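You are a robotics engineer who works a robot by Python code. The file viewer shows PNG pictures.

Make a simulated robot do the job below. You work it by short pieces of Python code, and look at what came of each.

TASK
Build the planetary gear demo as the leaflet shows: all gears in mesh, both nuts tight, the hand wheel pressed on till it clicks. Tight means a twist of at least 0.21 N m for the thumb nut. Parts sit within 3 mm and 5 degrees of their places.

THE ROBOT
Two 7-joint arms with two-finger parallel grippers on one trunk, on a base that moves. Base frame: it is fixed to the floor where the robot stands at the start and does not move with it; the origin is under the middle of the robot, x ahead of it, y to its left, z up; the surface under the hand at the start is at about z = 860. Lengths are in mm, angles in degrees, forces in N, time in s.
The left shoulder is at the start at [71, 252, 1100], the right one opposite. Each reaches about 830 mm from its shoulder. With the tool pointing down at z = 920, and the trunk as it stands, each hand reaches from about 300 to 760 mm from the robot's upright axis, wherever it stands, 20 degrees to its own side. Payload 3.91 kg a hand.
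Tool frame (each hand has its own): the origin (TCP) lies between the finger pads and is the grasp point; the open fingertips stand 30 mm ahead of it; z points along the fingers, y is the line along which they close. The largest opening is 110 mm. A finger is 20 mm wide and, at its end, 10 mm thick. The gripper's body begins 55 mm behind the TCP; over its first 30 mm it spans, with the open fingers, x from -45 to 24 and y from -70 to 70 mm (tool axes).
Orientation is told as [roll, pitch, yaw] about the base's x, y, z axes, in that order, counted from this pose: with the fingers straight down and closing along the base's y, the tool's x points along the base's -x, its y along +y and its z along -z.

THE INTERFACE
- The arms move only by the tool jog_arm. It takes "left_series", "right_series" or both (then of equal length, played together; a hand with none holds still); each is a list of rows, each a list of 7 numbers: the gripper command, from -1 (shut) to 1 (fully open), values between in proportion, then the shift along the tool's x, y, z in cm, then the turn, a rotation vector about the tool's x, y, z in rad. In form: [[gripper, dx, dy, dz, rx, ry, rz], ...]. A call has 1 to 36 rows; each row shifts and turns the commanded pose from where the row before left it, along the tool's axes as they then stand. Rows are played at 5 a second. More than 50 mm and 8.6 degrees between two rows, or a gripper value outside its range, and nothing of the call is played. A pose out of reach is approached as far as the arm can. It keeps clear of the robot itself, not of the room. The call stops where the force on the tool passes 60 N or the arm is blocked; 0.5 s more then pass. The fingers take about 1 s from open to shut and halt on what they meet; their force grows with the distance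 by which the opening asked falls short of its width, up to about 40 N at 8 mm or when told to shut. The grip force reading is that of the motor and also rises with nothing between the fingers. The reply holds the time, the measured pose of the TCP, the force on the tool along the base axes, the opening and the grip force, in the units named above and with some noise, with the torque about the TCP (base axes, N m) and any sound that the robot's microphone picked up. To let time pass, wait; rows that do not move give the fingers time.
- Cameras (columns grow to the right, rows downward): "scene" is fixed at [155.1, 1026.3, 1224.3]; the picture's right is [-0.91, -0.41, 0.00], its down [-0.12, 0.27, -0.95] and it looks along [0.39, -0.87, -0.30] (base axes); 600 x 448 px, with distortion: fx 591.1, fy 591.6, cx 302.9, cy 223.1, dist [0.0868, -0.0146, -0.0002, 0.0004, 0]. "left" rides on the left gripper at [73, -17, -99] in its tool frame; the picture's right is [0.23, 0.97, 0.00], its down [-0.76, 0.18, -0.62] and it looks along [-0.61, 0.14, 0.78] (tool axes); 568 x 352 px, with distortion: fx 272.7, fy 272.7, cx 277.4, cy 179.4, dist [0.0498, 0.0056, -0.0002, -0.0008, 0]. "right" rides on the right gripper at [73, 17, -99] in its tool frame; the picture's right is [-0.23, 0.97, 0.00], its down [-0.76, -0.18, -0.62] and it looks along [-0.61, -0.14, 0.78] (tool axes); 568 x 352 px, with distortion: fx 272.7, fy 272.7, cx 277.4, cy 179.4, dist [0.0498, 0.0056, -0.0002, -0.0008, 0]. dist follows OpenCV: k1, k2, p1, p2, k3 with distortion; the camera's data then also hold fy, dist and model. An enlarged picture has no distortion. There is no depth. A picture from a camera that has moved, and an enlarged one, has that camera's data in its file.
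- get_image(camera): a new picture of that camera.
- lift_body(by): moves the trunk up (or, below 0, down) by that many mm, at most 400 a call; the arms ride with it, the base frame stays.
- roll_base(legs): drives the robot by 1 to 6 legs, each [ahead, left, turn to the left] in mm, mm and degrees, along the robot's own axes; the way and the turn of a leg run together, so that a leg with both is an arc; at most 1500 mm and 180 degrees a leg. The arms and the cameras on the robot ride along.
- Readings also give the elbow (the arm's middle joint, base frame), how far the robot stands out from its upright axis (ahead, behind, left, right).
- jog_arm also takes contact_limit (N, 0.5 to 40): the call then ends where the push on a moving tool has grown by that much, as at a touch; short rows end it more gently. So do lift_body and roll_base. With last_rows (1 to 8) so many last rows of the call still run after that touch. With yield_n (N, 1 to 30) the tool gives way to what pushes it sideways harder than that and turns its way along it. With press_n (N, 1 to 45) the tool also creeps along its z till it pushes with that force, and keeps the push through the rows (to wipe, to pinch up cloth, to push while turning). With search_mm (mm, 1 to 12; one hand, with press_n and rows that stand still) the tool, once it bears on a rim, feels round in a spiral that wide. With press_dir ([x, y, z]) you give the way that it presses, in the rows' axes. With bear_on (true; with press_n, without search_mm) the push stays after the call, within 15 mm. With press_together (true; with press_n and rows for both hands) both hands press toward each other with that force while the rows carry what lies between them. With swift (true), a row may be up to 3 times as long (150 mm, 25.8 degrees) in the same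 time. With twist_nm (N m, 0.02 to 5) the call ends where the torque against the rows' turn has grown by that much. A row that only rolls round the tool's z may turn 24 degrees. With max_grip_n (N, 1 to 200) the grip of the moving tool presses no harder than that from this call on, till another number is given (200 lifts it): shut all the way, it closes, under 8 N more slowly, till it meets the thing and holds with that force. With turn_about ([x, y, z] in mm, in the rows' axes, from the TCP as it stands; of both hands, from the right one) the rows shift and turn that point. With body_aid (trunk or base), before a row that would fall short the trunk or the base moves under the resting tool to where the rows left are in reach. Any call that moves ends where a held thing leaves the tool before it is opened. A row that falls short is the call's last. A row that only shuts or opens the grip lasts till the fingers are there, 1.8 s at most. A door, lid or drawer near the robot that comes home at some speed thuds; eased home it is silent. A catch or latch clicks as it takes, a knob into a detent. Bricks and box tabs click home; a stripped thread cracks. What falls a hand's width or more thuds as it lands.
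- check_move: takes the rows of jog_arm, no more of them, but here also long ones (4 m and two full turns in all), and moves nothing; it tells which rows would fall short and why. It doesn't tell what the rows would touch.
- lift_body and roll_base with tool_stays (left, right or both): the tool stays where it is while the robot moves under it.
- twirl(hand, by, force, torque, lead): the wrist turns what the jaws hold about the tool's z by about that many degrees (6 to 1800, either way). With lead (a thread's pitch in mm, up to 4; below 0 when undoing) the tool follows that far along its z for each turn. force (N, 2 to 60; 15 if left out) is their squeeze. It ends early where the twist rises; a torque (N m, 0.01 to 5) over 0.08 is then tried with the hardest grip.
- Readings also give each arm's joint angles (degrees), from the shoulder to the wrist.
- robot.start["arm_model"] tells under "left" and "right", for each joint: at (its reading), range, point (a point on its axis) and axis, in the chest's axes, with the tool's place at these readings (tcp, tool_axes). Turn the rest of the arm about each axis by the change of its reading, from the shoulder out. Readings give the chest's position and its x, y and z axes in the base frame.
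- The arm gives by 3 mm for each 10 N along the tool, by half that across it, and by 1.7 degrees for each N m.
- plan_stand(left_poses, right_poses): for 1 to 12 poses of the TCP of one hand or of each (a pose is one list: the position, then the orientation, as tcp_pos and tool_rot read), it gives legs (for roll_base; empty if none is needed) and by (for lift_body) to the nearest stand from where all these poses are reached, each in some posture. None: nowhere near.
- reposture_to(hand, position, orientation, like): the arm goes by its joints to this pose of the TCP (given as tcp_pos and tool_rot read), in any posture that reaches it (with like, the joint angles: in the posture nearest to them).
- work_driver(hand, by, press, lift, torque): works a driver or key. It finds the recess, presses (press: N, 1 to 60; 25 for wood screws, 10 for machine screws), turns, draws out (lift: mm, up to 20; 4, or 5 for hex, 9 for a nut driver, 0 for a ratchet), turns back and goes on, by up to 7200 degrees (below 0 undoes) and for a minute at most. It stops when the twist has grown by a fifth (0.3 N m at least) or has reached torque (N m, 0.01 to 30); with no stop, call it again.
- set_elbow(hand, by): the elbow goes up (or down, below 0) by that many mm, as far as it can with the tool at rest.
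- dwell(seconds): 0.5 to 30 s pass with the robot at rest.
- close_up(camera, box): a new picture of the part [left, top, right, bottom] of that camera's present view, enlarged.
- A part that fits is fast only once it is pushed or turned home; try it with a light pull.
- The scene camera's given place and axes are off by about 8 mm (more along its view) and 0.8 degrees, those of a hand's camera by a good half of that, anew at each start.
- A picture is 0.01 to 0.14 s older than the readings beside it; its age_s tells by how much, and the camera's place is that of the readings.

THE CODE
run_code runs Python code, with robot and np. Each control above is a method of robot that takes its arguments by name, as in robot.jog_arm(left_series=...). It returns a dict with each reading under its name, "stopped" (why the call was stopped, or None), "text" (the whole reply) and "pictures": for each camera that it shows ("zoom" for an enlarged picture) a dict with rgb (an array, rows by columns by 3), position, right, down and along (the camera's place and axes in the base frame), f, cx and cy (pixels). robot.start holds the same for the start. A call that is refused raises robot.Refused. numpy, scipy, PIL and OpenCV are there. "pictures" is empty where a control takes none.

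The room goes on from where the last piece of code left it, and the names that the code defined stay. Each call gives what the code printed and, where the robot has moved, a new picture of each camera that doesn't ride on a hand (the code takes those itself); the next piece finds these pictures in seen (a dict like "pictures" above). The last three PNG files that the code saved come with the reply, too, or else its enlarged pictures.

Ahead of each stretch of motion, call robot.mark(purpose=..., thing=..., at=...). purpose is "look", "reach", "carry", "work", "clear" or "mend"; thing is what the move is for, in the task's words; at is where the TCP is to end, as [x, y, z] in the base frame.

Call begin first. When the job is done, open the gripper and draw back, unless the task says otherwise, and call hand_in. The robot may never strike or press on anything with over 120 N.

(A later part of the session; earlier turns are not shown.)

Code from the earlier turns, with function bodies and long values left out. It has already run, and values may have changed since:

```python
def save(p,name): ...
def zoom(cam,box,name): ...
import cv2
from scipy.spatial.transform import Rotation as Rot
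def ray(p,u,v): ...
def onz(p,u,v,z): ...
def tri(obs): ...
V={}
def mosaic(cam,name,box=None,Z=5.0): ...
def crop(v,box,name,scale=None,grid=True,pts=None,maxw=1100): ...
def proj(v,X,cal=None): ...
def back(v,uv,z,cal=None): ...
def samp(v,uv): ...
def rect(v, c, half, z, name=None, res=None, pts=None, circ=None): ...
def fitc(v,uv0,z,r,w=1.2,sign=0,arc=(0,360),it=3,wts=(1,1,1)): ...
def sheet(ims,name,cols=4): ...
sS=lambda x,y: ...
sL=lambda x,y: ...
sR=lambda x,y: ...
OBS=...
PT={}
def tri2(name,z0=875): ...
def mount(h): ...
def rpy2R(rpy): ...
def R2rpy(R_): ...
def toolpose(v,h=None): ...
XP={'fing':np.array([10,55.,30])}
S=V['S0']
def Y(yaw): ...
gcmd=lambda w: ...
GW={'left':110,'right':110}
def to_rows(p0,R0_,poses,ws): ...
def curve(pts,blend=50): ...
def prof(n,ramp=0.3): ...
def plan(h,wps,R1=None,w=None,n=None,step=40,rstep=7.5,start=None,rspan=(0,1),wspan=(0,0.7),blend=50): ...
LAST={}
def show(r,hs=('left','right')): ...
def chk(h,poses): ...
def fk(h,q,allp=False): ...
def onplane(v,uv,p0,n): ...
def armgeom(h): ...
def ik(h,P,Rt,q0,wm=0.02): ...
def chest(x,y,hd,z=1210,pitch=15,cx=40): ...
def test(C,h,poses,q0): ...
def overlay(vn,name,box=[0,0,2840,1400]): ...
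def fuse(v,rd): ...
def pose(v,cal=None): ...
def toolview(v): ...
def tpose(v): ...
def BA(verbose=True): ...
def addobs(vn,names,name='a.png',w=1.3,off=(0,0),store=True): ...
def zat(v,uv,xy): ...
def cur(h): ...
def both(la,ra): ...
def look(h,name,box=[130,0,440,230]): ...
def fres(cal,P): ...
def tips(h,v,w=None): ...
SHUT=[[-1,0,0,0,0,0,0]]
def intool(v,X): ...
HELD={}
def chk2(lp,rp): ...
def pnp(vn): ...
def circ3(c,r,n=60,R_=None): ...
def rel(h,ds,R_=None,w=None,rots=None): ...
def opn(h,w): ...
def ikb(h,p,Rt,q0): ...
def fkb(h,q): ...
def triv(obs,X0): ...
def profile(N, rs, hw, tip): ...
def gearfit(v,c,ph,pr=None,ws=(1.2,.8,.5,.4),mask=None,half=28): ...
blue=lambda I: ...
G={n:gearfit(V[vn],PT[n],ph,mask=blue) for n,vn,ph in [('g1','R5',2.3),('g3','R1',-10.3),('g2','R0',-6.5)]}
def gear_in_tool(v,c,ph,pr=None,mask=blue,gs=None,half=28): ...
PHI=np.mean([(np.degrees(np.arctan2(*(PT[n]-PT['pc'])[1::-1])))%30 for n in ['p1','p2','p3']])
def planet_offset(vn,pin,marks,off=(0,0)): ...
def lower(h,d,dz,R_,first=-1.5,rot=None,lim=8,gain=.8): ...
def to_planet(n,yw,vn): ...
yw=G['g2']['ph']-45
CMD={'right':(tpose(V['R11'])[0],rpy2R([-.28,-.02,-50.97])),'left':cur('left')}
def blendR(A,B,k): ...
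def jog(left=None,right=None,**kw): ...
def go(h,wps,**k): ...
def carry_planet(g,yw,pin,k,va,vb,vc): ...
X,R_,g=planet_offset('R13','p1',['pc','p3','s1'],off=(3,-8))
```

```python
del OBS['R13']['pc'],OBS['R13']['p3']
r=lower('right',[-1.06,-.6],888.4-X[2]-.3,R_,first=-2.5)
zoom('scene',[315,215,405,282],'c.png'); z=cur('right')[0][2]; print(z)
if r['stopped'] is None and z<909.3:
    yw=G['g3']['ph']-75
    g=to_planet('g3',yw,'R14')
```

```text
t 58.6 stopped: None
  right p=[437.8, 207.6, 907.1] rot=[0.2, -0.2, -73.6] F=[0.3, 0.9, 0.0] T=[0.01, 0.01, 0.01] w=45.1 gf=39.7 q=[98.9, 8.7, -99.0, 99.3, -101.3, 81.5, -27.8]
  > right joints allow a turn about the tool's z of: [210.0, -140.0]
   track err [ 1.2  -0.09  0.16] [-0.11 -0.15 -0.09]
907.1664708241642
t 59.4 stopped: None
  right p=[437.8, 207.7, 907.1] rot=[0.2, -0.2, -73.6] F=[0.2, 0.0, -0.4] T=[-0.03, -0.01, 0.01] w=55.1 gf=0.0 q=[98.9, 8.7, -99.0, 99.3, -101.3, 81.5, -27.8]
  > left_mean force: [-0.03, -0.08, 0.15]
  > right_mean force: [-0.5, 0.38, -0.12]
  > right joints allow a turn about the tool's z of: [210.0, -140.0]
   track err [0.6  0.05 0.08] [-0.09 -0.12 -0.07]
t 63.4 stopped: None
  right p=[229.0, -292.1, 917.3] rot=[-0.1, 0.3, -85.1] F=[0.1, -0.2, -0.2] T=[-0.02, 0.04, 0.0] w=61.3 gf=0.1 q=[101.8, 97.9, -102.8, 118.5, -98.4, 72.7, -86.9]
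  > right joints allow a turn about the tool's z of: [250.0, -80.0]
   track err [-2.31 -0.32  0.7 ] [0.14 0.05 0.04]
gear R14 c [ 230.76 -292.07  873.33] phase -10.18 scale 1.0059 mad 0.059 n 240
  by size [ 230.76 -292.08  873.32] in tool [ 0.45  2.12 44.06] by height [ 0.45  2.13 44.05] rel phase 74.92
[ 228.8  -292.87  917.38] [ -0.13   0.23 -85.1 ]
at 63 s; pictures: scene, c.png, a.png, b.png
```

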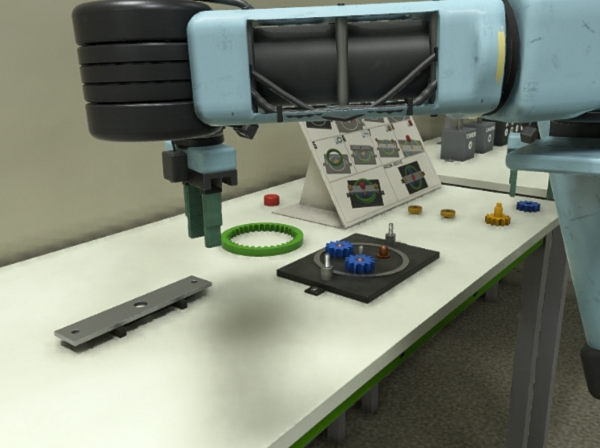

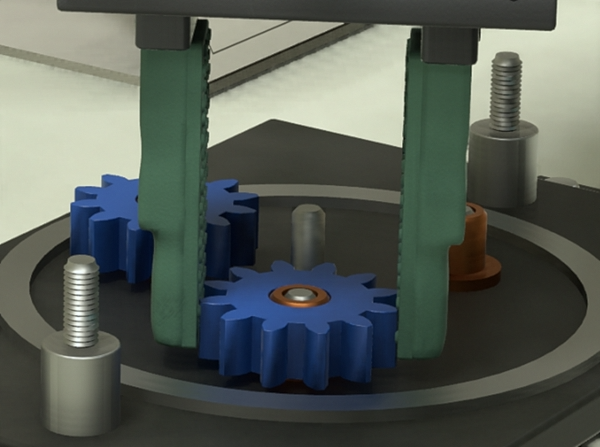

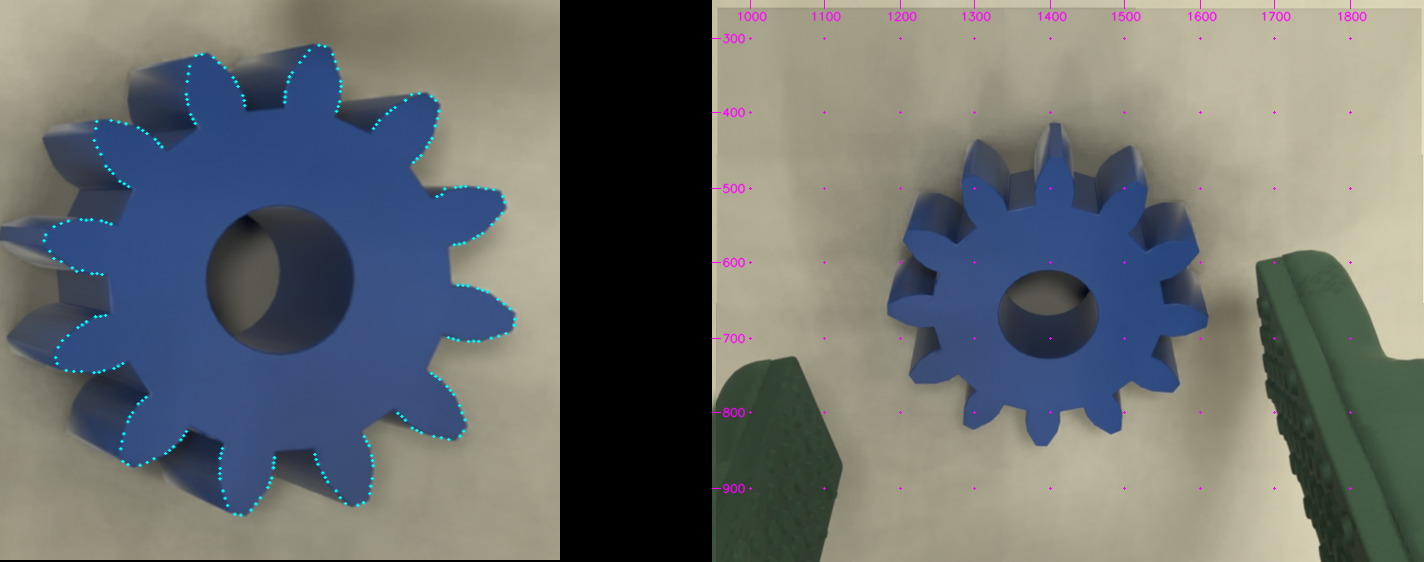

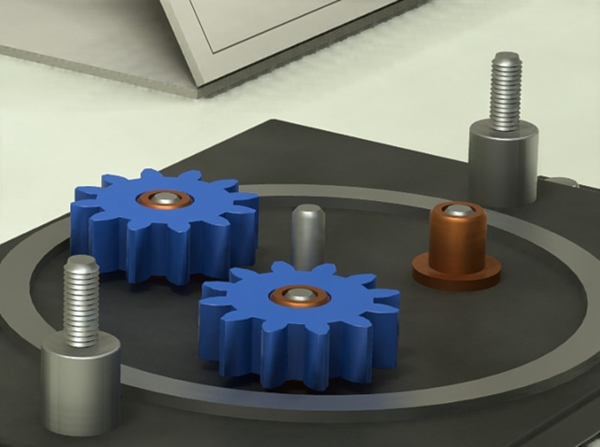

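```python
carry_planet(g,yw,'p3',-3,'R14','R15','R16')
X,R_,g=planet_offset('R16','p3',['pc','p1'])
```

```text
t 65.2 stopped: None
  right p=[232.1, -292.8, 892.1] rot=[-0.1, 0.3, -85.1] F=[0.9, -0.2, -0.5] T=[-0.05, -0.03, 0.01] w=45.0 gf=39.4 q=[99.2, 95.9, -104.8, 116.6, -100.1, 68.2, -86.1]
  > right joints allow a turn about the tool's z of: [250.0, -80.0]
   track err [ 0.34 -1.58 -0.89] [0.26 0.11 0.08]
gear R15 c [ 231.57 -292.37  873.33] phase -10.17 scale 1.0013 mad 0.061 n 238
  by size [ 231.52 -292.71  872.81] in tool [ 0.79 -0.05 18.95] by height [ 1.13  0.03 18.43] rel phase 74.96
[418.94 134.97 926.2 ] -103.3269385899067
t 69.1 stopped: None
  right p=[419.7, 135.8, 926.4] rot=[0.2, 0.0, -103.5] F=[-0.1, -0.2, 0.0] T=[-0.01, 0.04, 0.03] w=45.0 gf=40.0 q=[100.7, 21.7, -97.9, 110.3, -100.6, 82.5, -0.4]
  > right joints allow a turn about the tool's z of: [180.0, -170.0]
   track err [ 0.5  -0.02 -0.15] [-0.03 -0.2  -0.13]
[419.44 134.95 926.05] [   0.2     0.02 -103.46]
R16 pc d [-0.39  0.36] r 2.82 mad 0.02
R16 p1 d [0. 0.] r 0.70 mad 0.00
pnp R16 [ 0.25  0.53 -0.8  -0.    0.04 -0.07] res [ 1.8 -0.4 -1.2  0.4] tool [419.77 134.87 927.01] [   0.19    0.01 -103.38]
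gear R16 c [420.03 135.76 908.24] phase 1.45 scale 1.0133 mad 0.079 n 235
  by size [420.27 136.23 909.03] in tool [ 1.43  0.11 17.99] by height [ 0.92 -0.01 18.78] rel phase 104.83
scene [419.71 136.46 908.24] 7.275478292394466 0.10826084351734
tri [419.95 135.58 907.94] [ 0.01 -0.02  0.07 -0.04] [ 0.73 -0.06 19.07] offset to go [ -0.82   0.28 -18.52] phase err -0.17490322441055461
at 69 s; pictures: scene, a.png, b.png, c.png
```

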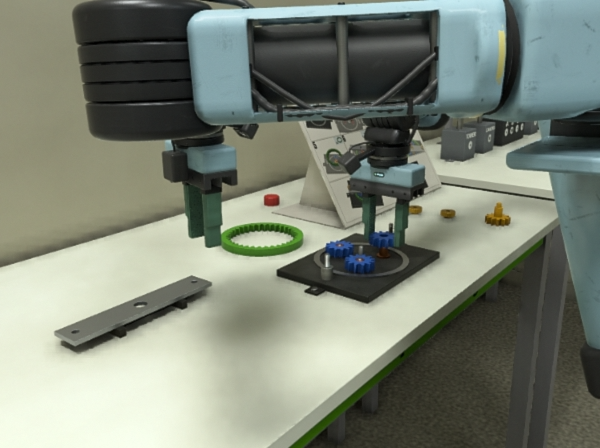

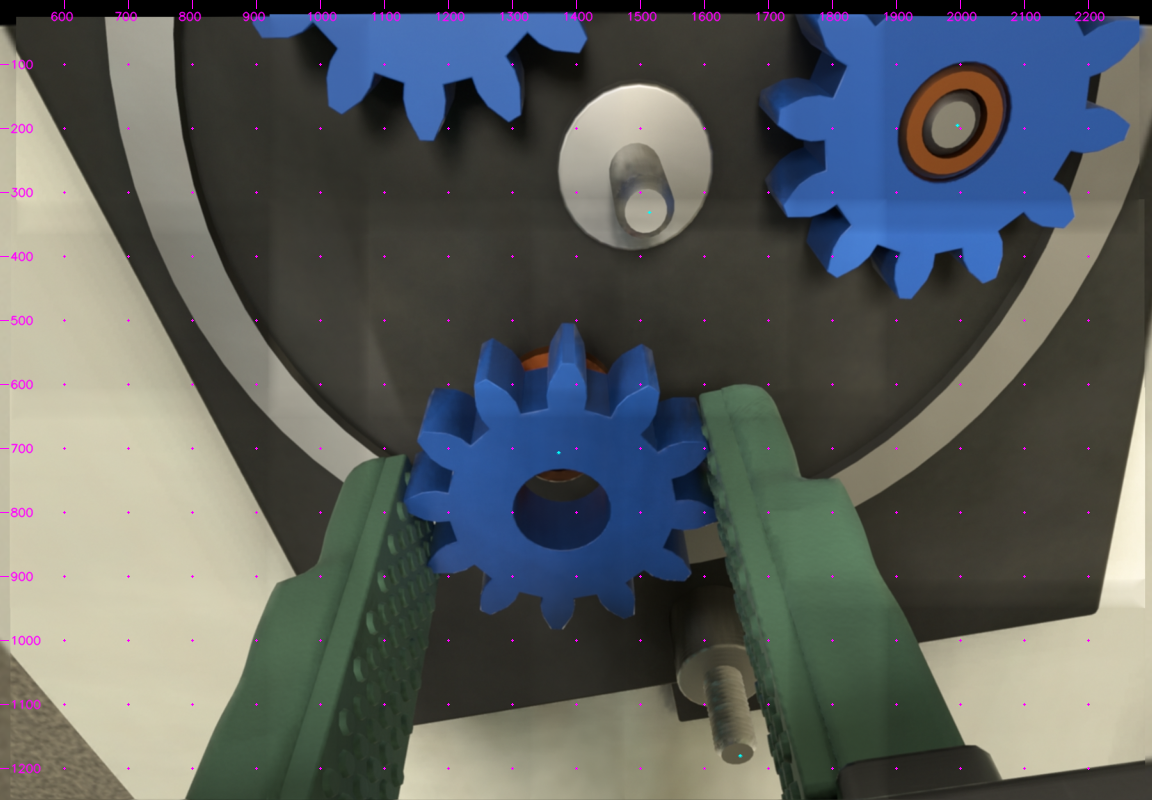

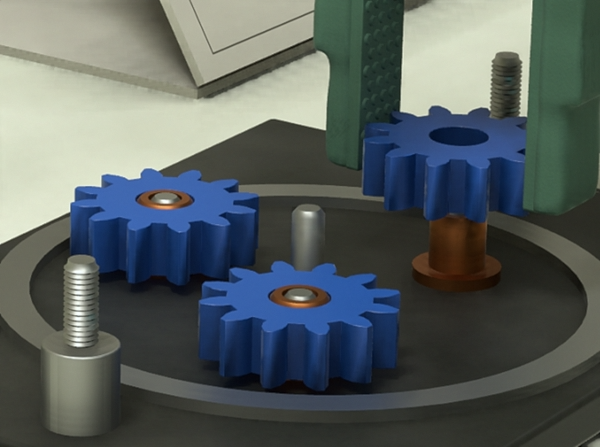

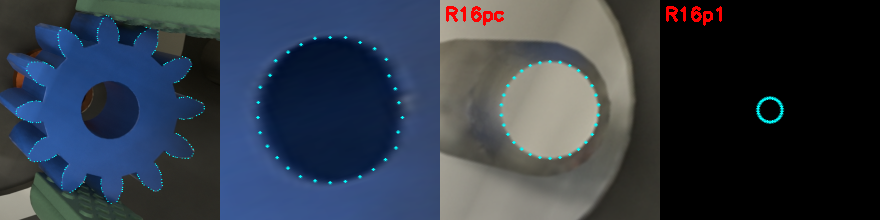

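```python
del OBS['R16']['p1']
X,R_,g=planet_offset('R16','p3',['pc','p2'])
d=PT['p3']-X
if np.linalg.norm(d[:2])<1.5:
    r=lower('right',d,888.4-X[2]-.3,R_,first=-2.5)
    zoom('scene',[315,215,405,282],'c.png'); print(cur('right')[0])
yel=lambda I:(I[:,2,0]>I[:,2,2]*2.2)
G['sun']=gearfit(V['R1'],[277,-169.3,873.3],10,mask=yel,ws=(1.5,1.2,.8,.5,.4))
sc=G['sun']['c']; print([zat(S,uv,sc) for uv in [(2936.5,1200),(2935,1222),(2929,1279)]])
gs=gearfit(S,sc,G['sun']['ph'],mask=yel)
sheet([G['sun']['im'],gs['im']],'a.png')
```

```text
R16 pc d [-0.15  0.04] r 2.84 mad 0.02
R16 p2 d [ 0.07 -0.04] r 2.84 mad 0.01
pnp R16 [ 0.44  0.18 -0.16 -0.    0.03 -0.02] res [ 0.1  0.5 -0.  -0.4] tool [419.86 134.69 926.29] [   0.21    0.01 -103.42]
gear R16 c [420.13 135.57 907.52] phase 1.40 scale 1.0132 mad 0.081 n 235
  by size [420.36 136.04 908.3 ] in tool [ 1.43  0.11 18.  ] by height [ 0.92 -0.01 18.78] rel phase 104.83
scene [420.32 134.41 907.52] 7.311976950671133 0.09314039743624347
tri [420.18 135.72 907.81] [-0.19  0.3  -0.9   0.48] [ 1.07  0.01 18.49] offset to go [ -1.06   0.13 -18.38] phase err -0.2264560773944897
t 70.8 stopped: None
  right p=[418.7, 135.9, 907.9] rot=[0.2, 0.0, -103.5] F=[-0.9, -0.5, 2.0] T=[0.04, 0.03, -0.01] w=45.0 gf=40.0 q=[98.9, 21.4, -99.2, 109.5, -102.9, 81.1, -0.4]
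  > right joints allow a turn about the tool's z of: [190.0, -170.0]
   track err [-0.01  0.53  0.5 ] [-0.08 -0.15 -0.09]
[418.28 135.6  906.92]
gear R1 c [ 277.26 -168.54  873.3 ] phase 7.76 scale 1.0061 mad 0.083 n 240
[np.float64(901.1659646542723), np.float64(893.4323718955709), np.float64(873.1935054660546)]
gear S0 c [ 277.05 -168.64  873.3 ] phase 7.37 scale 1.0127 mad 0.191 n 161
at 71 s; pictures: scene, c.png, a.png
```

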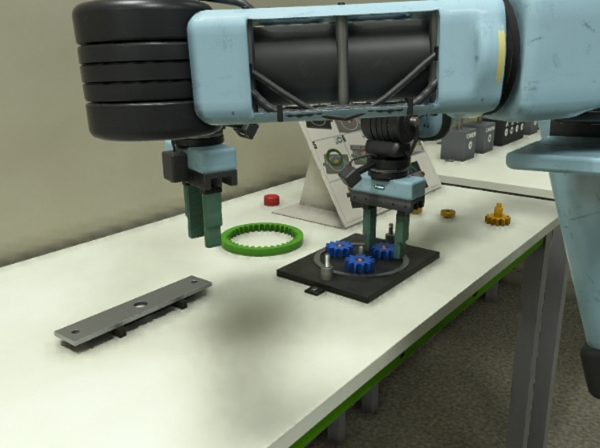

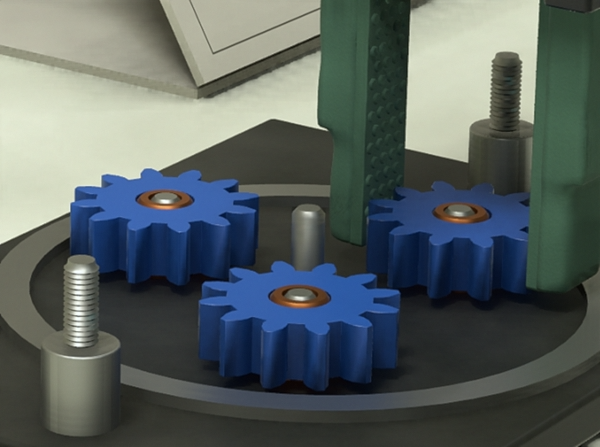

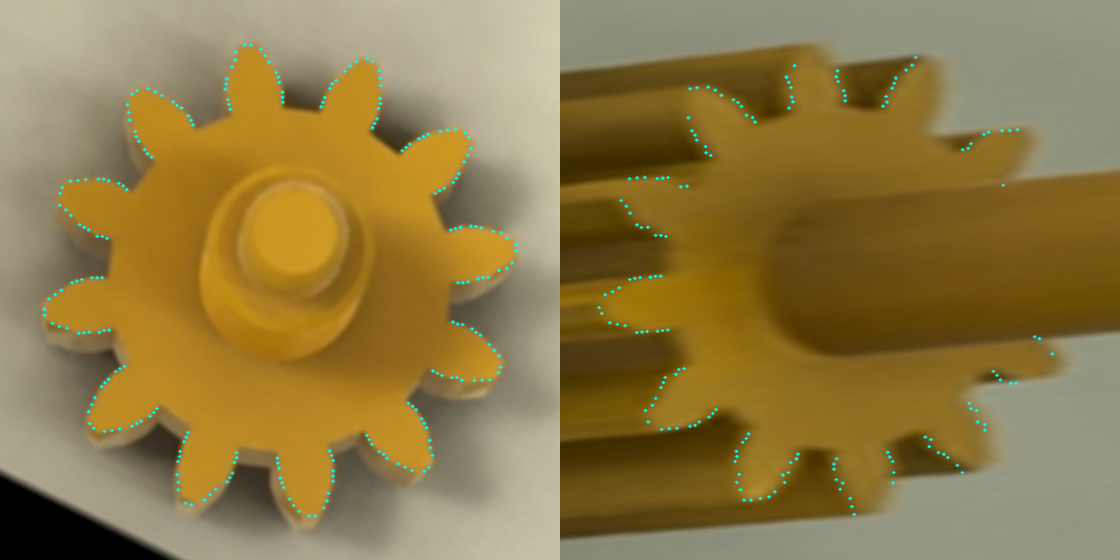

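```python
p,R_=cur('right'); b=G['sun']['c']; yw=-82
robot.mark(purpose='clear',thing='planet gear',at=[p[0],p[1],960])
r=jog(right=opn('right',55))
robot.mark(purpose='reach',thing='sun gear',at=[b[0],b[1],906.5])
r=jog(right=go('right',[(p[0],p[1],970),(b[0],b[1],964),(b[0],b[1],930)],R1=yw,w=32,blend=30,wspan=(.2,.7),rspan=(.12,.9),step=42))
v=look('right','R17',[190,50,380,200])
g=gear_in_tool(v,b,G['sun']['ph'],mask=yel); sheet([g['im'],crop(v,[950,250,1900,1000],None,scale=.75)],'a.png')
p_,R_=tpose(v); print(p_,R2rpy(R_))
S5=mosaic('scene','S5',[315,215,405,282],Z=5.9)
sheet([gearfit(S5,np.r_[PT[n][:2],888.3],PHI-15,mask=blue)['im'] for n in ['p1','p2','p3']],'b.png')
```

```text
t 71.4 stopped: None
  right p=[417.8, 135.9, 905.1] rot=[0.2, 0.0, -103.5] F=[0.0, -0.4, 0.2] T=[-0.01, -0.05, 0.02] w=55.3 gf=0.0 q=[98.8, 21.4, -99.3, 109.4, -103.0, 81.0, -0.4]
  > left_mean force: [0.08, 0.24, 0.08]
  > right_mean force: [0.04, -0.13, 0.71]
  > right joints allow a turn about the tool's z of: [190.0, -170.0]
   track err [-0.82 -0.13 -1.1 ] [-0.05 -0.09 -0.04]
t 74.5 stopped: None
  right p=[279.0, -168.9, 931.1] rot=[0.0, 0.1, -81.9] F=[-0.6, 0.5, 0.3] T=[-0.01, 0.01, -0.01] w=31.1 gf=0.1 q=[99.6, 83.3, -98.9, 131.1, -102.4, 77.6, -62.5]
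  > right joints allow a turn about the tool's z of: [230.0, -110.0]
   track err [ 1.92 -0.25  0.31] [0.04 0.   0.09]
gear R17 c [ 277.46 -168.11  873.3 ] phase 7.74 scale 1.0047 mad 0.077 n 218
  by size [ 277.45 -168.2   873.11] in tool [ 0.79 -1.63 57.2 ] by height [ 0.88 -1.6  57.01] rel phase 89.65
[ 279.17 -168.8   930.31] [  0.     0.04 -81.91]
gear S5 c [435.99 206.73 888.3 ] phase 1.54 scale 1.0118 mad 0.129 n 240
gear S5 c [489.24 156.15 888.3 ] phase 1.53 scale 1.0138 mad 0.132 n 227
gear S5 c [418.37 136.16 888.3 ] phase 1.49 scale 1.0101 mad 0.142 n 240
at 74 s; pictures: scene, a.png, b.png
```

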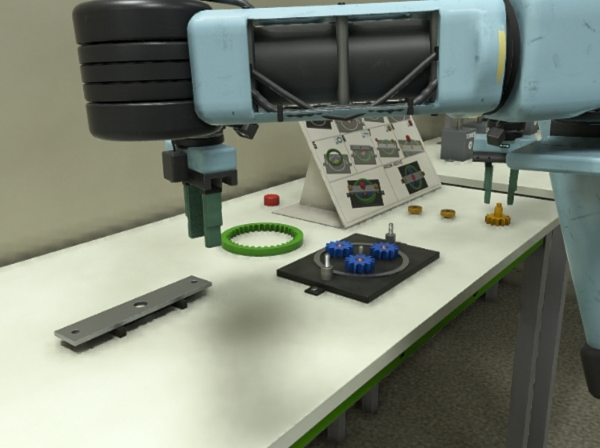

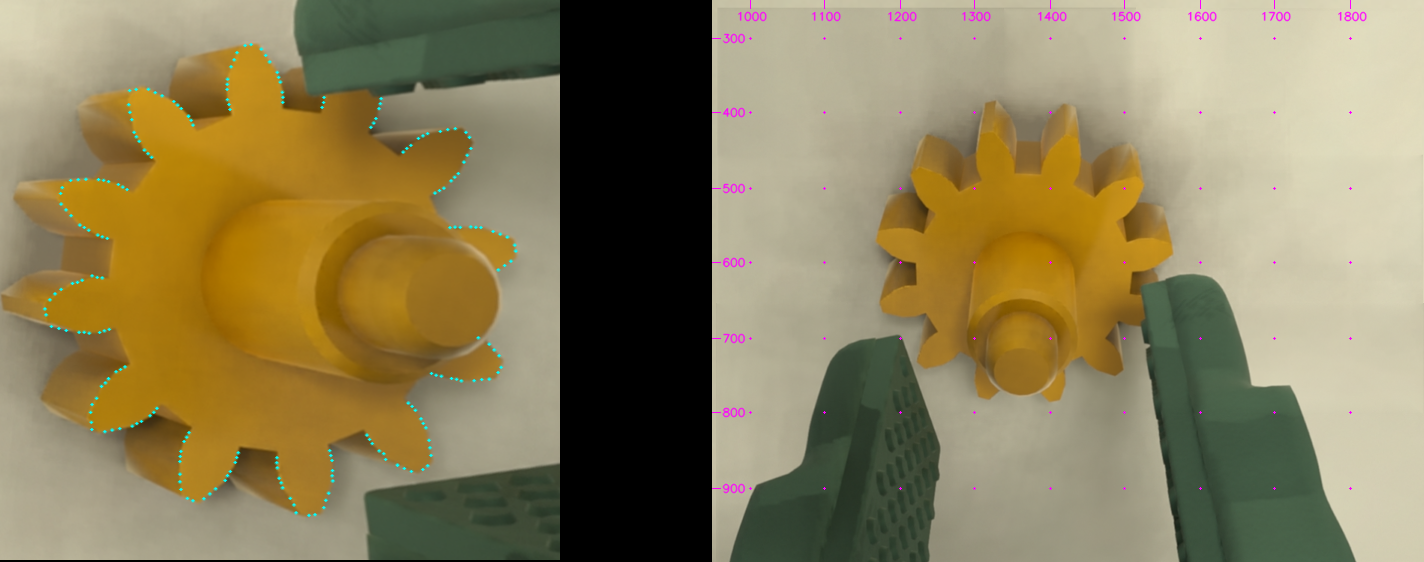

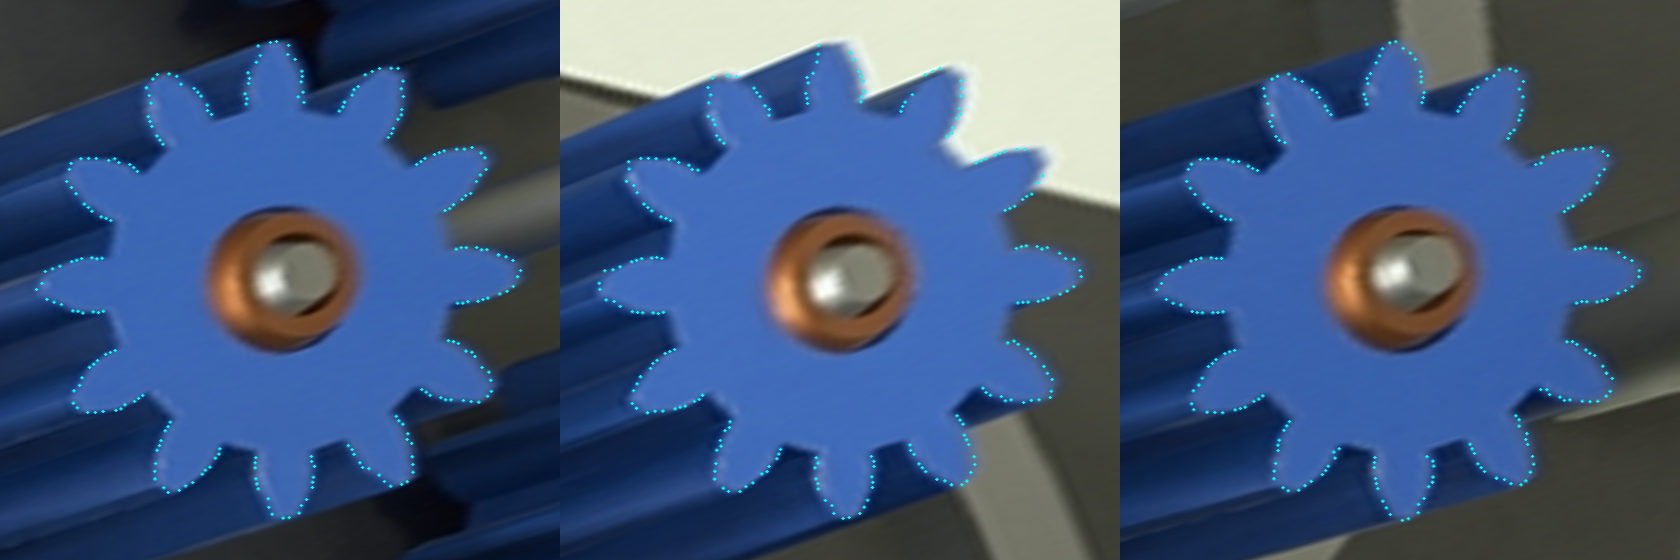

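```python
X=(g['X']+g['c'])/2
r=jog(right=go('right',[(X[0]+.2,X[1],X[2]+33.5)],R1=yw,w=28,start=tpose(V['R17'])[0],step=12)+SHUT)
v=look('right','R18',[190,60,380,200]); g=gear_in_tool(v,g['c'],g['ph'],mask=yel); HELD['right']=(g['t']+g['tz'])/2
sheet([g['im']],'c.png')
if g['mad']<0.12 and 12<r['right_width']<17:
    t=PT['pc']; yw=16.74-g['rel']; tgt=np.array([t[0],t[1],t[2]+14+4])-Y(yw)@HELD['right']; print(tgt,yw)
    robot.mark(purpose='carry',thing='sun gear',at=tgt.tolist())
    r=jog(right=go('right',[(X[0],X[1],975),(tgt[0],tgt[1],975),tgt],R1=yw,step=40,blend=30,rspan=(.08,.9)))
    v=look('right','R19',[100,0,460,250])
    crop(v,[500,0,2300,1250],'a.png',maxw=1300,pts=[proj(v,PT[n]) for n in PT if n not in XP])
    p_,R_=tpose(v); print(p_,R2rpy(R_))
    zoom('scene',[315,205,405,272],'b.png')
```

```text
t 75.8 stopped: None
  right p=[276.3, -167.5, 907.7] rot=[-0.1, 0.1, -81.9] F=[0.6, 0.4, 0.3] T=[-0.01, 0.0, -0.01] w=14.7 gf=39.6 q=[96.6, 82.3, -100.5, 130.1, -105.7, 74.5, -61.6]
  > right joints allow a turn about the tool's z of: [230.0, -110.0]
   track err [-1.1   0.7   0.59] [0.04 0.16 0.11]
gear R18 c [ 276.15 -168.76  873.3 ] phase 7.68 scale 1.0050 mad 0.087 n 121
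  by size [ 276.14 -168.84  873.17] in tool [-1.48 -0.04 34.04] by height [-1.4  -0.02 33.91] rel phase 89.57
[447.66 167.82 947.44] -72.83047201133978
t 79.1 stopped: None
  right p=[448.2, 167.9, 948.5] rot=[0.1, 0.3, -73.2] F=[0.3, -0.5, -1.4] T=[-0.03, 0.02, 0.01] w=14.7 gf=39.7 q=[103.7, 15.1, -96.8, 102.4, -96.0, 82.9, -32.5]
  > right joints allow a turn about the tool's z of: [210.0, -140.0]
   track err [-0.07 -0.82  0.54] [ 0.21  0.05 -0.35]
[447.6  167.   947.97] [  0.01   0.22 -73.18]
at 79 s; pictures: scene, c.png, a.png, b.png
```

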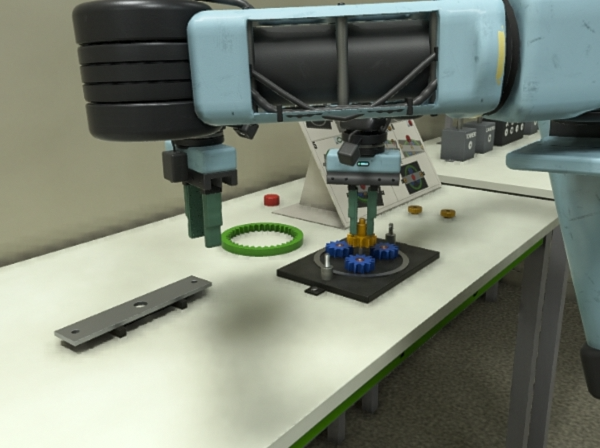

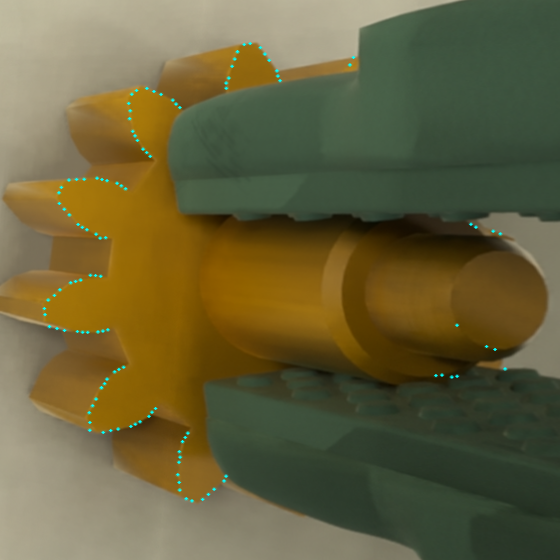

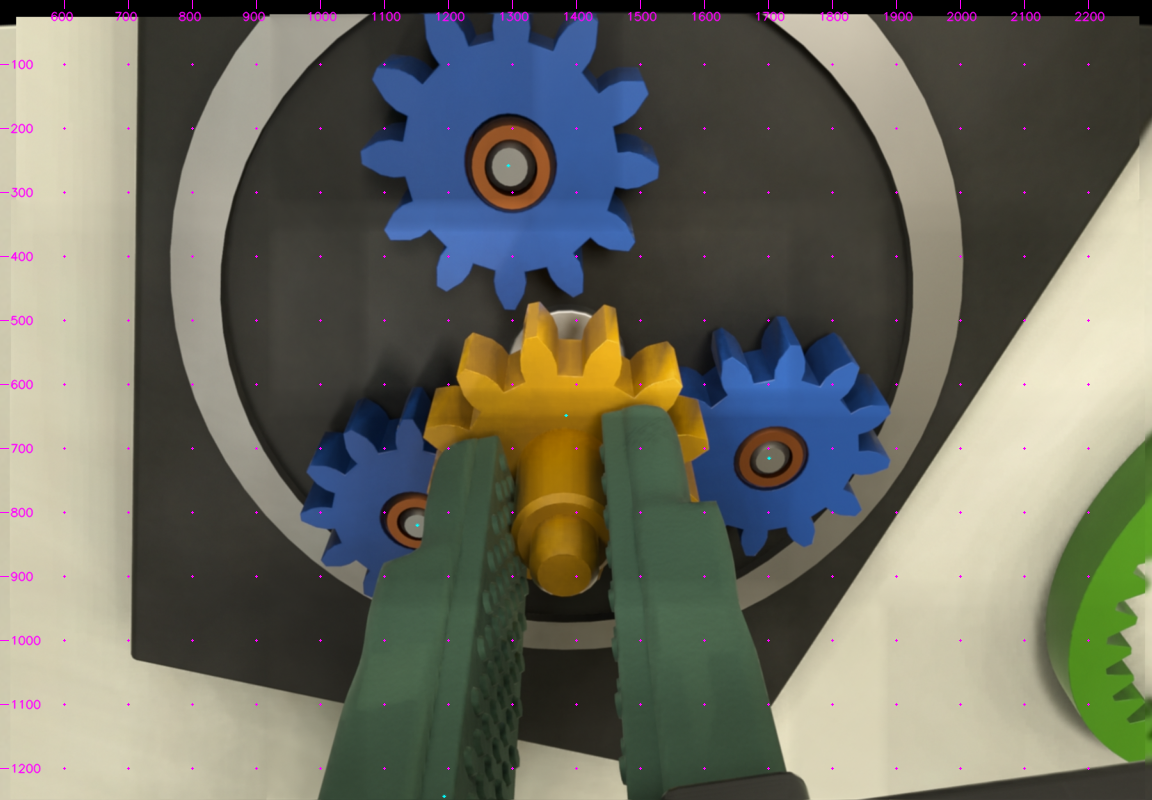

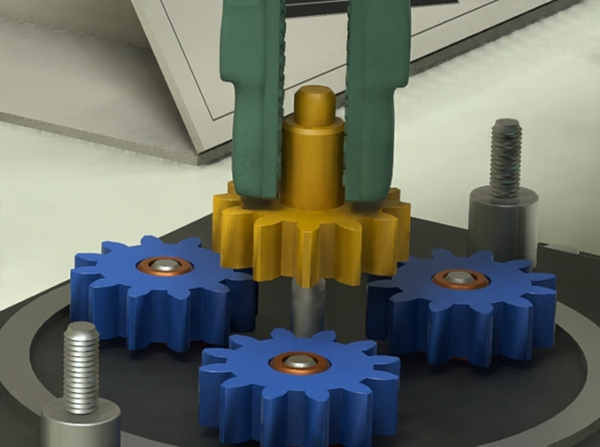

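```python
v=V['R19']; ims=addobs('R19',['p1','p2'],None,w=.7); p,R_=pnp('R19')
b=p+R_@HELD['right']; g=gear_in_tool(v,b,16.4,mask=yel)
sheet([cv2.resize(g['im'],(220,220))]+ims,'c.png')
d=PT['pc']-g['c']; print(b,d)
if np.linalg.norm(d[:2])<1.6 and abs(g['ph']-16.74)<1:
    r=lower('right',d,888.3-b[2]-.3,R_,first=-2.5,rot=(0,0,.7*(16.74-g['ph'])))
    zoom('scene',[315,205,405,272],'b.png'); print(cur('right')[0])
```

```text
R19 p1 d [ 0.23 -0.23] r 2.84 mad 0.00
R19 p2 d [ 0.35 -0.47] r 2.86 mad 0.03
pnp R19 [-0.2  -0.34  0.21  0.02  0.   -0.03] res [-0.1  0.2  0.1 -0.4] tool [447.39 167.15 947.58] [  0.     0.24 -73.16]
gear R19 c [447.78 165.94 913.59] phase 16.47 scale 1.0150 mad 0.063 n 122
  by size [447.73 166.61 914.71] in tool [-0.75  0.16 32.86] by height [-1.42  0.01 33.98] rel phase 89.63
[447.74 165.9  913.59] [  0.28   0.49 -18.13]
t 81.0 stopped: None
  right p=[448.1, 168.3, 923.2] rot=[0.0, 0.3, -72.8] F=[0.5, 0.1, 0.4] T=[0.02, -0.01, 0.03] w=14.7 gf=40.2 q=[101.3, 14.6, -98.5, 101.1, -98.6, 81.0, -33.4]
  > right joints allow a turn about the tool's z of: [220.0, -140.0]
   track err [ 0.21  0.85 -0.09] [ 0.24  0.05 -0.02]
[448.09 168.57 922.02]
at 81 s; pictures: scene, c.png, b.png
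```

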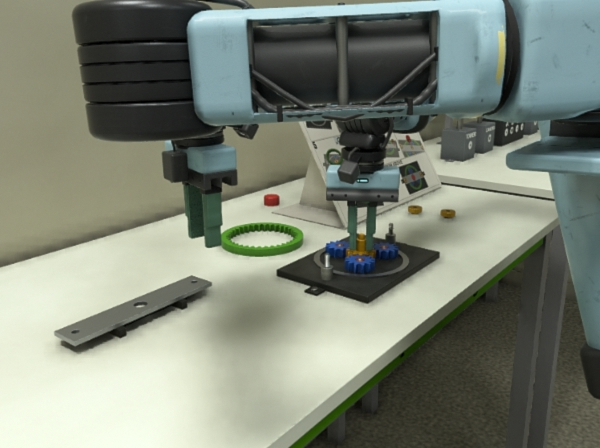

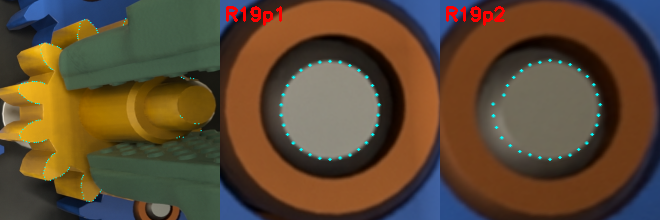

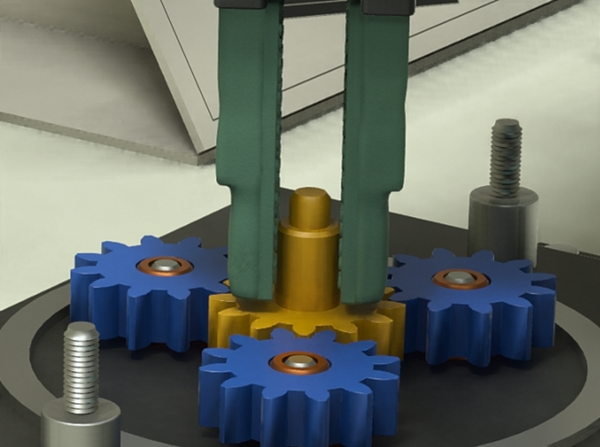

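```python
fs=[fitc(V[n],proj(V[n],[653.5,126.5,873.3]),873.3,76.3,w=1.5) for n in ['L0','L1','S0']]
for f in fs: print(f['c'],f['r'],f['mad'])
rc=fs[1]['c']
def polar(v,c,r0,r1,a0,a1,res=.05):
    rr=np.arange(r0,r1,res); th=np.radians(np.arange(a0,a1,res))
    X=np.stack([c[0]+np.cos(th)[None,:]*rr[:,None],c[1]+np.sin(th)[None,:]*rr[:,None],np.full((len(rr),len(th)),c[2])],-1)
    return samp(v,proj(v,X)).astype(np.uint8)
sheet([polar(V['L1'],rc,57,70,150,200),polar(V['L0'],rc,57,70,150,200),polar(V['R4'],rc,57,70,150,200)],'a.png',1)
```

```text
[654.51 123.35 873.3 ] 76.19223958018569 0.10046458800730562
[654.4  124.03 873.3 ] 76.52220749658414 0.30784052100006676
[654.25 123.6  873.3 ] 76.28466168368304 0.12997808666461452
at 81 s; pictures: a.png
```

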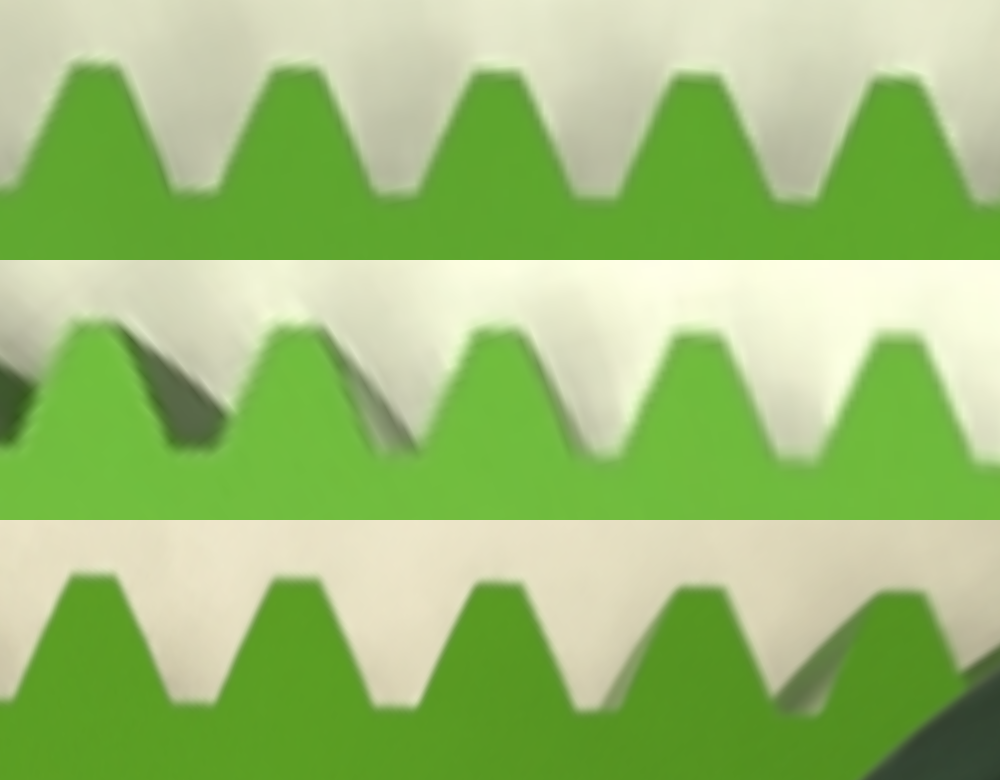

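```python
RP_=profile(36,[60.3,66.65],[1.25,4.5],60.3)
green=lambda I:((I[:,2,1]>I[:,2,2]*1.8)|(I[:,-3,1]>I[:,-3,2]*1.8))
gs=[gearfit(V[n],[654.4,123.2,873.3],4.8,pr=RP_,mask=green,half=80) for n in ['L0','L1','S0']]
sheet([g['im'] for g in gs],'a.png')
rc=np.mean([g['c'] for g in gs[:2]],0); rph=np.mean([g['ph'] for g in gs[:2]])
ang=rph+165; u=np.array([np.cos(np.radians(ang)),np.sin(np.radians(ang)),0]); gp=rc+68.1*u; yw=ang-270; print(gp,yw)
pp=PT['pc']+68.1*np.array([np.cos(np.radians(171.6)),np.sin(np.radians(171.6)),0])
print(chk('right',[((448,168,960),-73),((*gp[:2],955),yw),((*gp[:2],891),yw),((*gp[:2],960),yw),((*pp[:2],960),-98.4),((*pp[:2],906),-98.4)]))
print(LAST['left_tcp_pos'],LAST['left_elbow'],LAST['right_elbow'])
```

```text
gear L0 c [654.57 123.1  873.3 ] phase 3.95 scale 1.0046 mad 0.109 n 284
gear L1 c [654.34 123.12 873.3 ] phase 3.93 scale 1.0025 mad 0.096 n 286
gear S0 c [654.37 122.89 873.3 ] phase 3.92 scale 1.0000 mad 0.153 n 234
[587.62 136.17 873.3 ] -101.06083871447902
every row is in reach
[589.6, 401.9, 989.5] [442.4, 669.7, 1194.9] [335.4, -115.8, 1162.9]
at 81 s; pictures: scene, a.png
```

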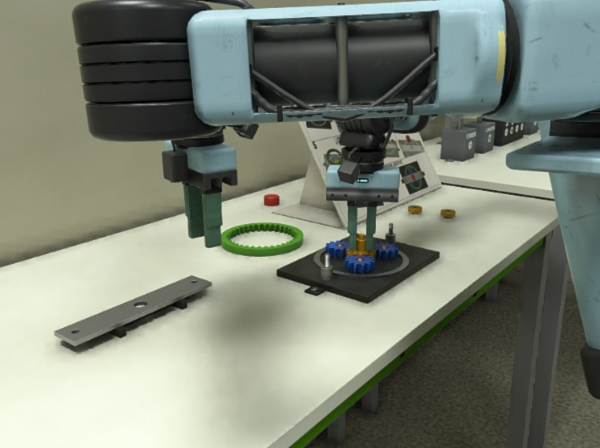

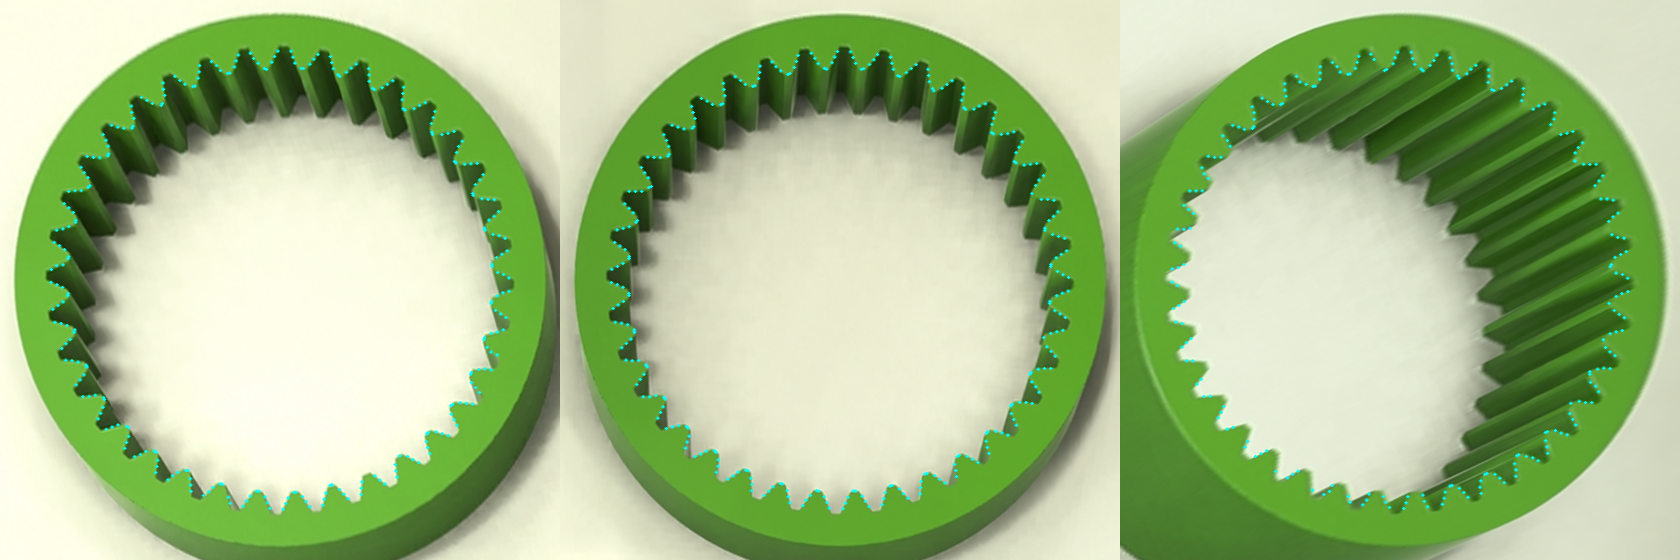

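```python
p,R_=cur('right')
robot.mark(purpose='clear',thing='sun gear',at=[p[0],p[1],960])
r=jog(right=opn('right',28))
robot.mark(purpose='reach',thing='ring gear',at=[gp[0],gp[1],891.5])
r=jog(right=go('right',[(p[0],p[1],972),(gp[0],gp[1],962),(gp[0],gp[1],914)],R1=yw,w=32,blend=24,wspan=(.2,.7),rspan=(.18,.9),step=34))
v=look('right','R20',[150,0,568,260])
g=gear_in_tool(v,rc,rph,pr=RP_,mask=green,half=80,gs=1.003); sheet([g['im'],crop(v,[750,0,2840,1300],None,scale=.43)],'a.png')
p_,R_=tpose(v); print(p_,R2rpy(R_))
S5=mosaic('scene','S5',[315,215,405,282],Z=5.9)
sheet([gearfit(S5,np.r_[PT[n][:2],888.3],PHI-15,mask=blue)['im'] for n in ['p1','p2','p3']],'b.png')
zoom('scene',[315,215,405,282],'c.png');
```

```text
t 81.5 stopped: None
  right p=[447.5, 167.7, 921.3] rot=[0.0, 0.3, -72.8] F=[0.2, 0.0, 0.0] T=[0.01, 0.0, 0.01] w=27.8 gf=0.0 q=[101.2, 14.6, -98.6, 101.1, -98.7, 81.0, -33.3]
  > left_mean force: [0.0, -0.2, -0.17]
  > right_mean force: [0.13, 0.17, 0.13]
  > right joints allow a turn about the tool's z of: [220.0, -140.0]
   track err [-0.59 -0.87 -0.81] [0.2 0.1 0. ]
t 83.7 stopped: None
  right p=[588.0, 136.7, 914.0] rot=[0.0, 0.2, -101.2] F=[1.0, 0.7, 0.2] T=[0.01, -0.01, 0.03] w=31.1 gf=0.0 q=[99.8, 4.2, -95.2, 62.5, -94.9, 80.8, -33.6]
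  > right joints allow a turn about the tool's z of: [210.0, -130.0]
   track err [0.05 0.22 0.51] [ 0.14 -0.01 -0.09]
gear R20 c [653.65 122.81 873.3 ] phase 3.82 scale 1.0012 mad 0.080 n 191
  by size [653.71 122.66 873.07] in tool [-0.8  67.47 41.42] by height [-0.67 67.38 41.18] rel phase 104.97
[587.67 136.39 914.51] [  -0.02    0.14 -101.15]
gear S5 c [435.98 206.77 888.3 ] phase 1.55 scale 1.0134 mad 0.145 n 229
gear S5 c [489.21 156.16 888.3 ] phase 1.58 scale 1.0134 mad 0.139 n 233
gear S5 c [418.44 136.12 888.3 ] phase 0.90 scale 1.0103 mad 0.128 n 237
at 84 s; pictures: scene, a.png, b.png, c.png
```

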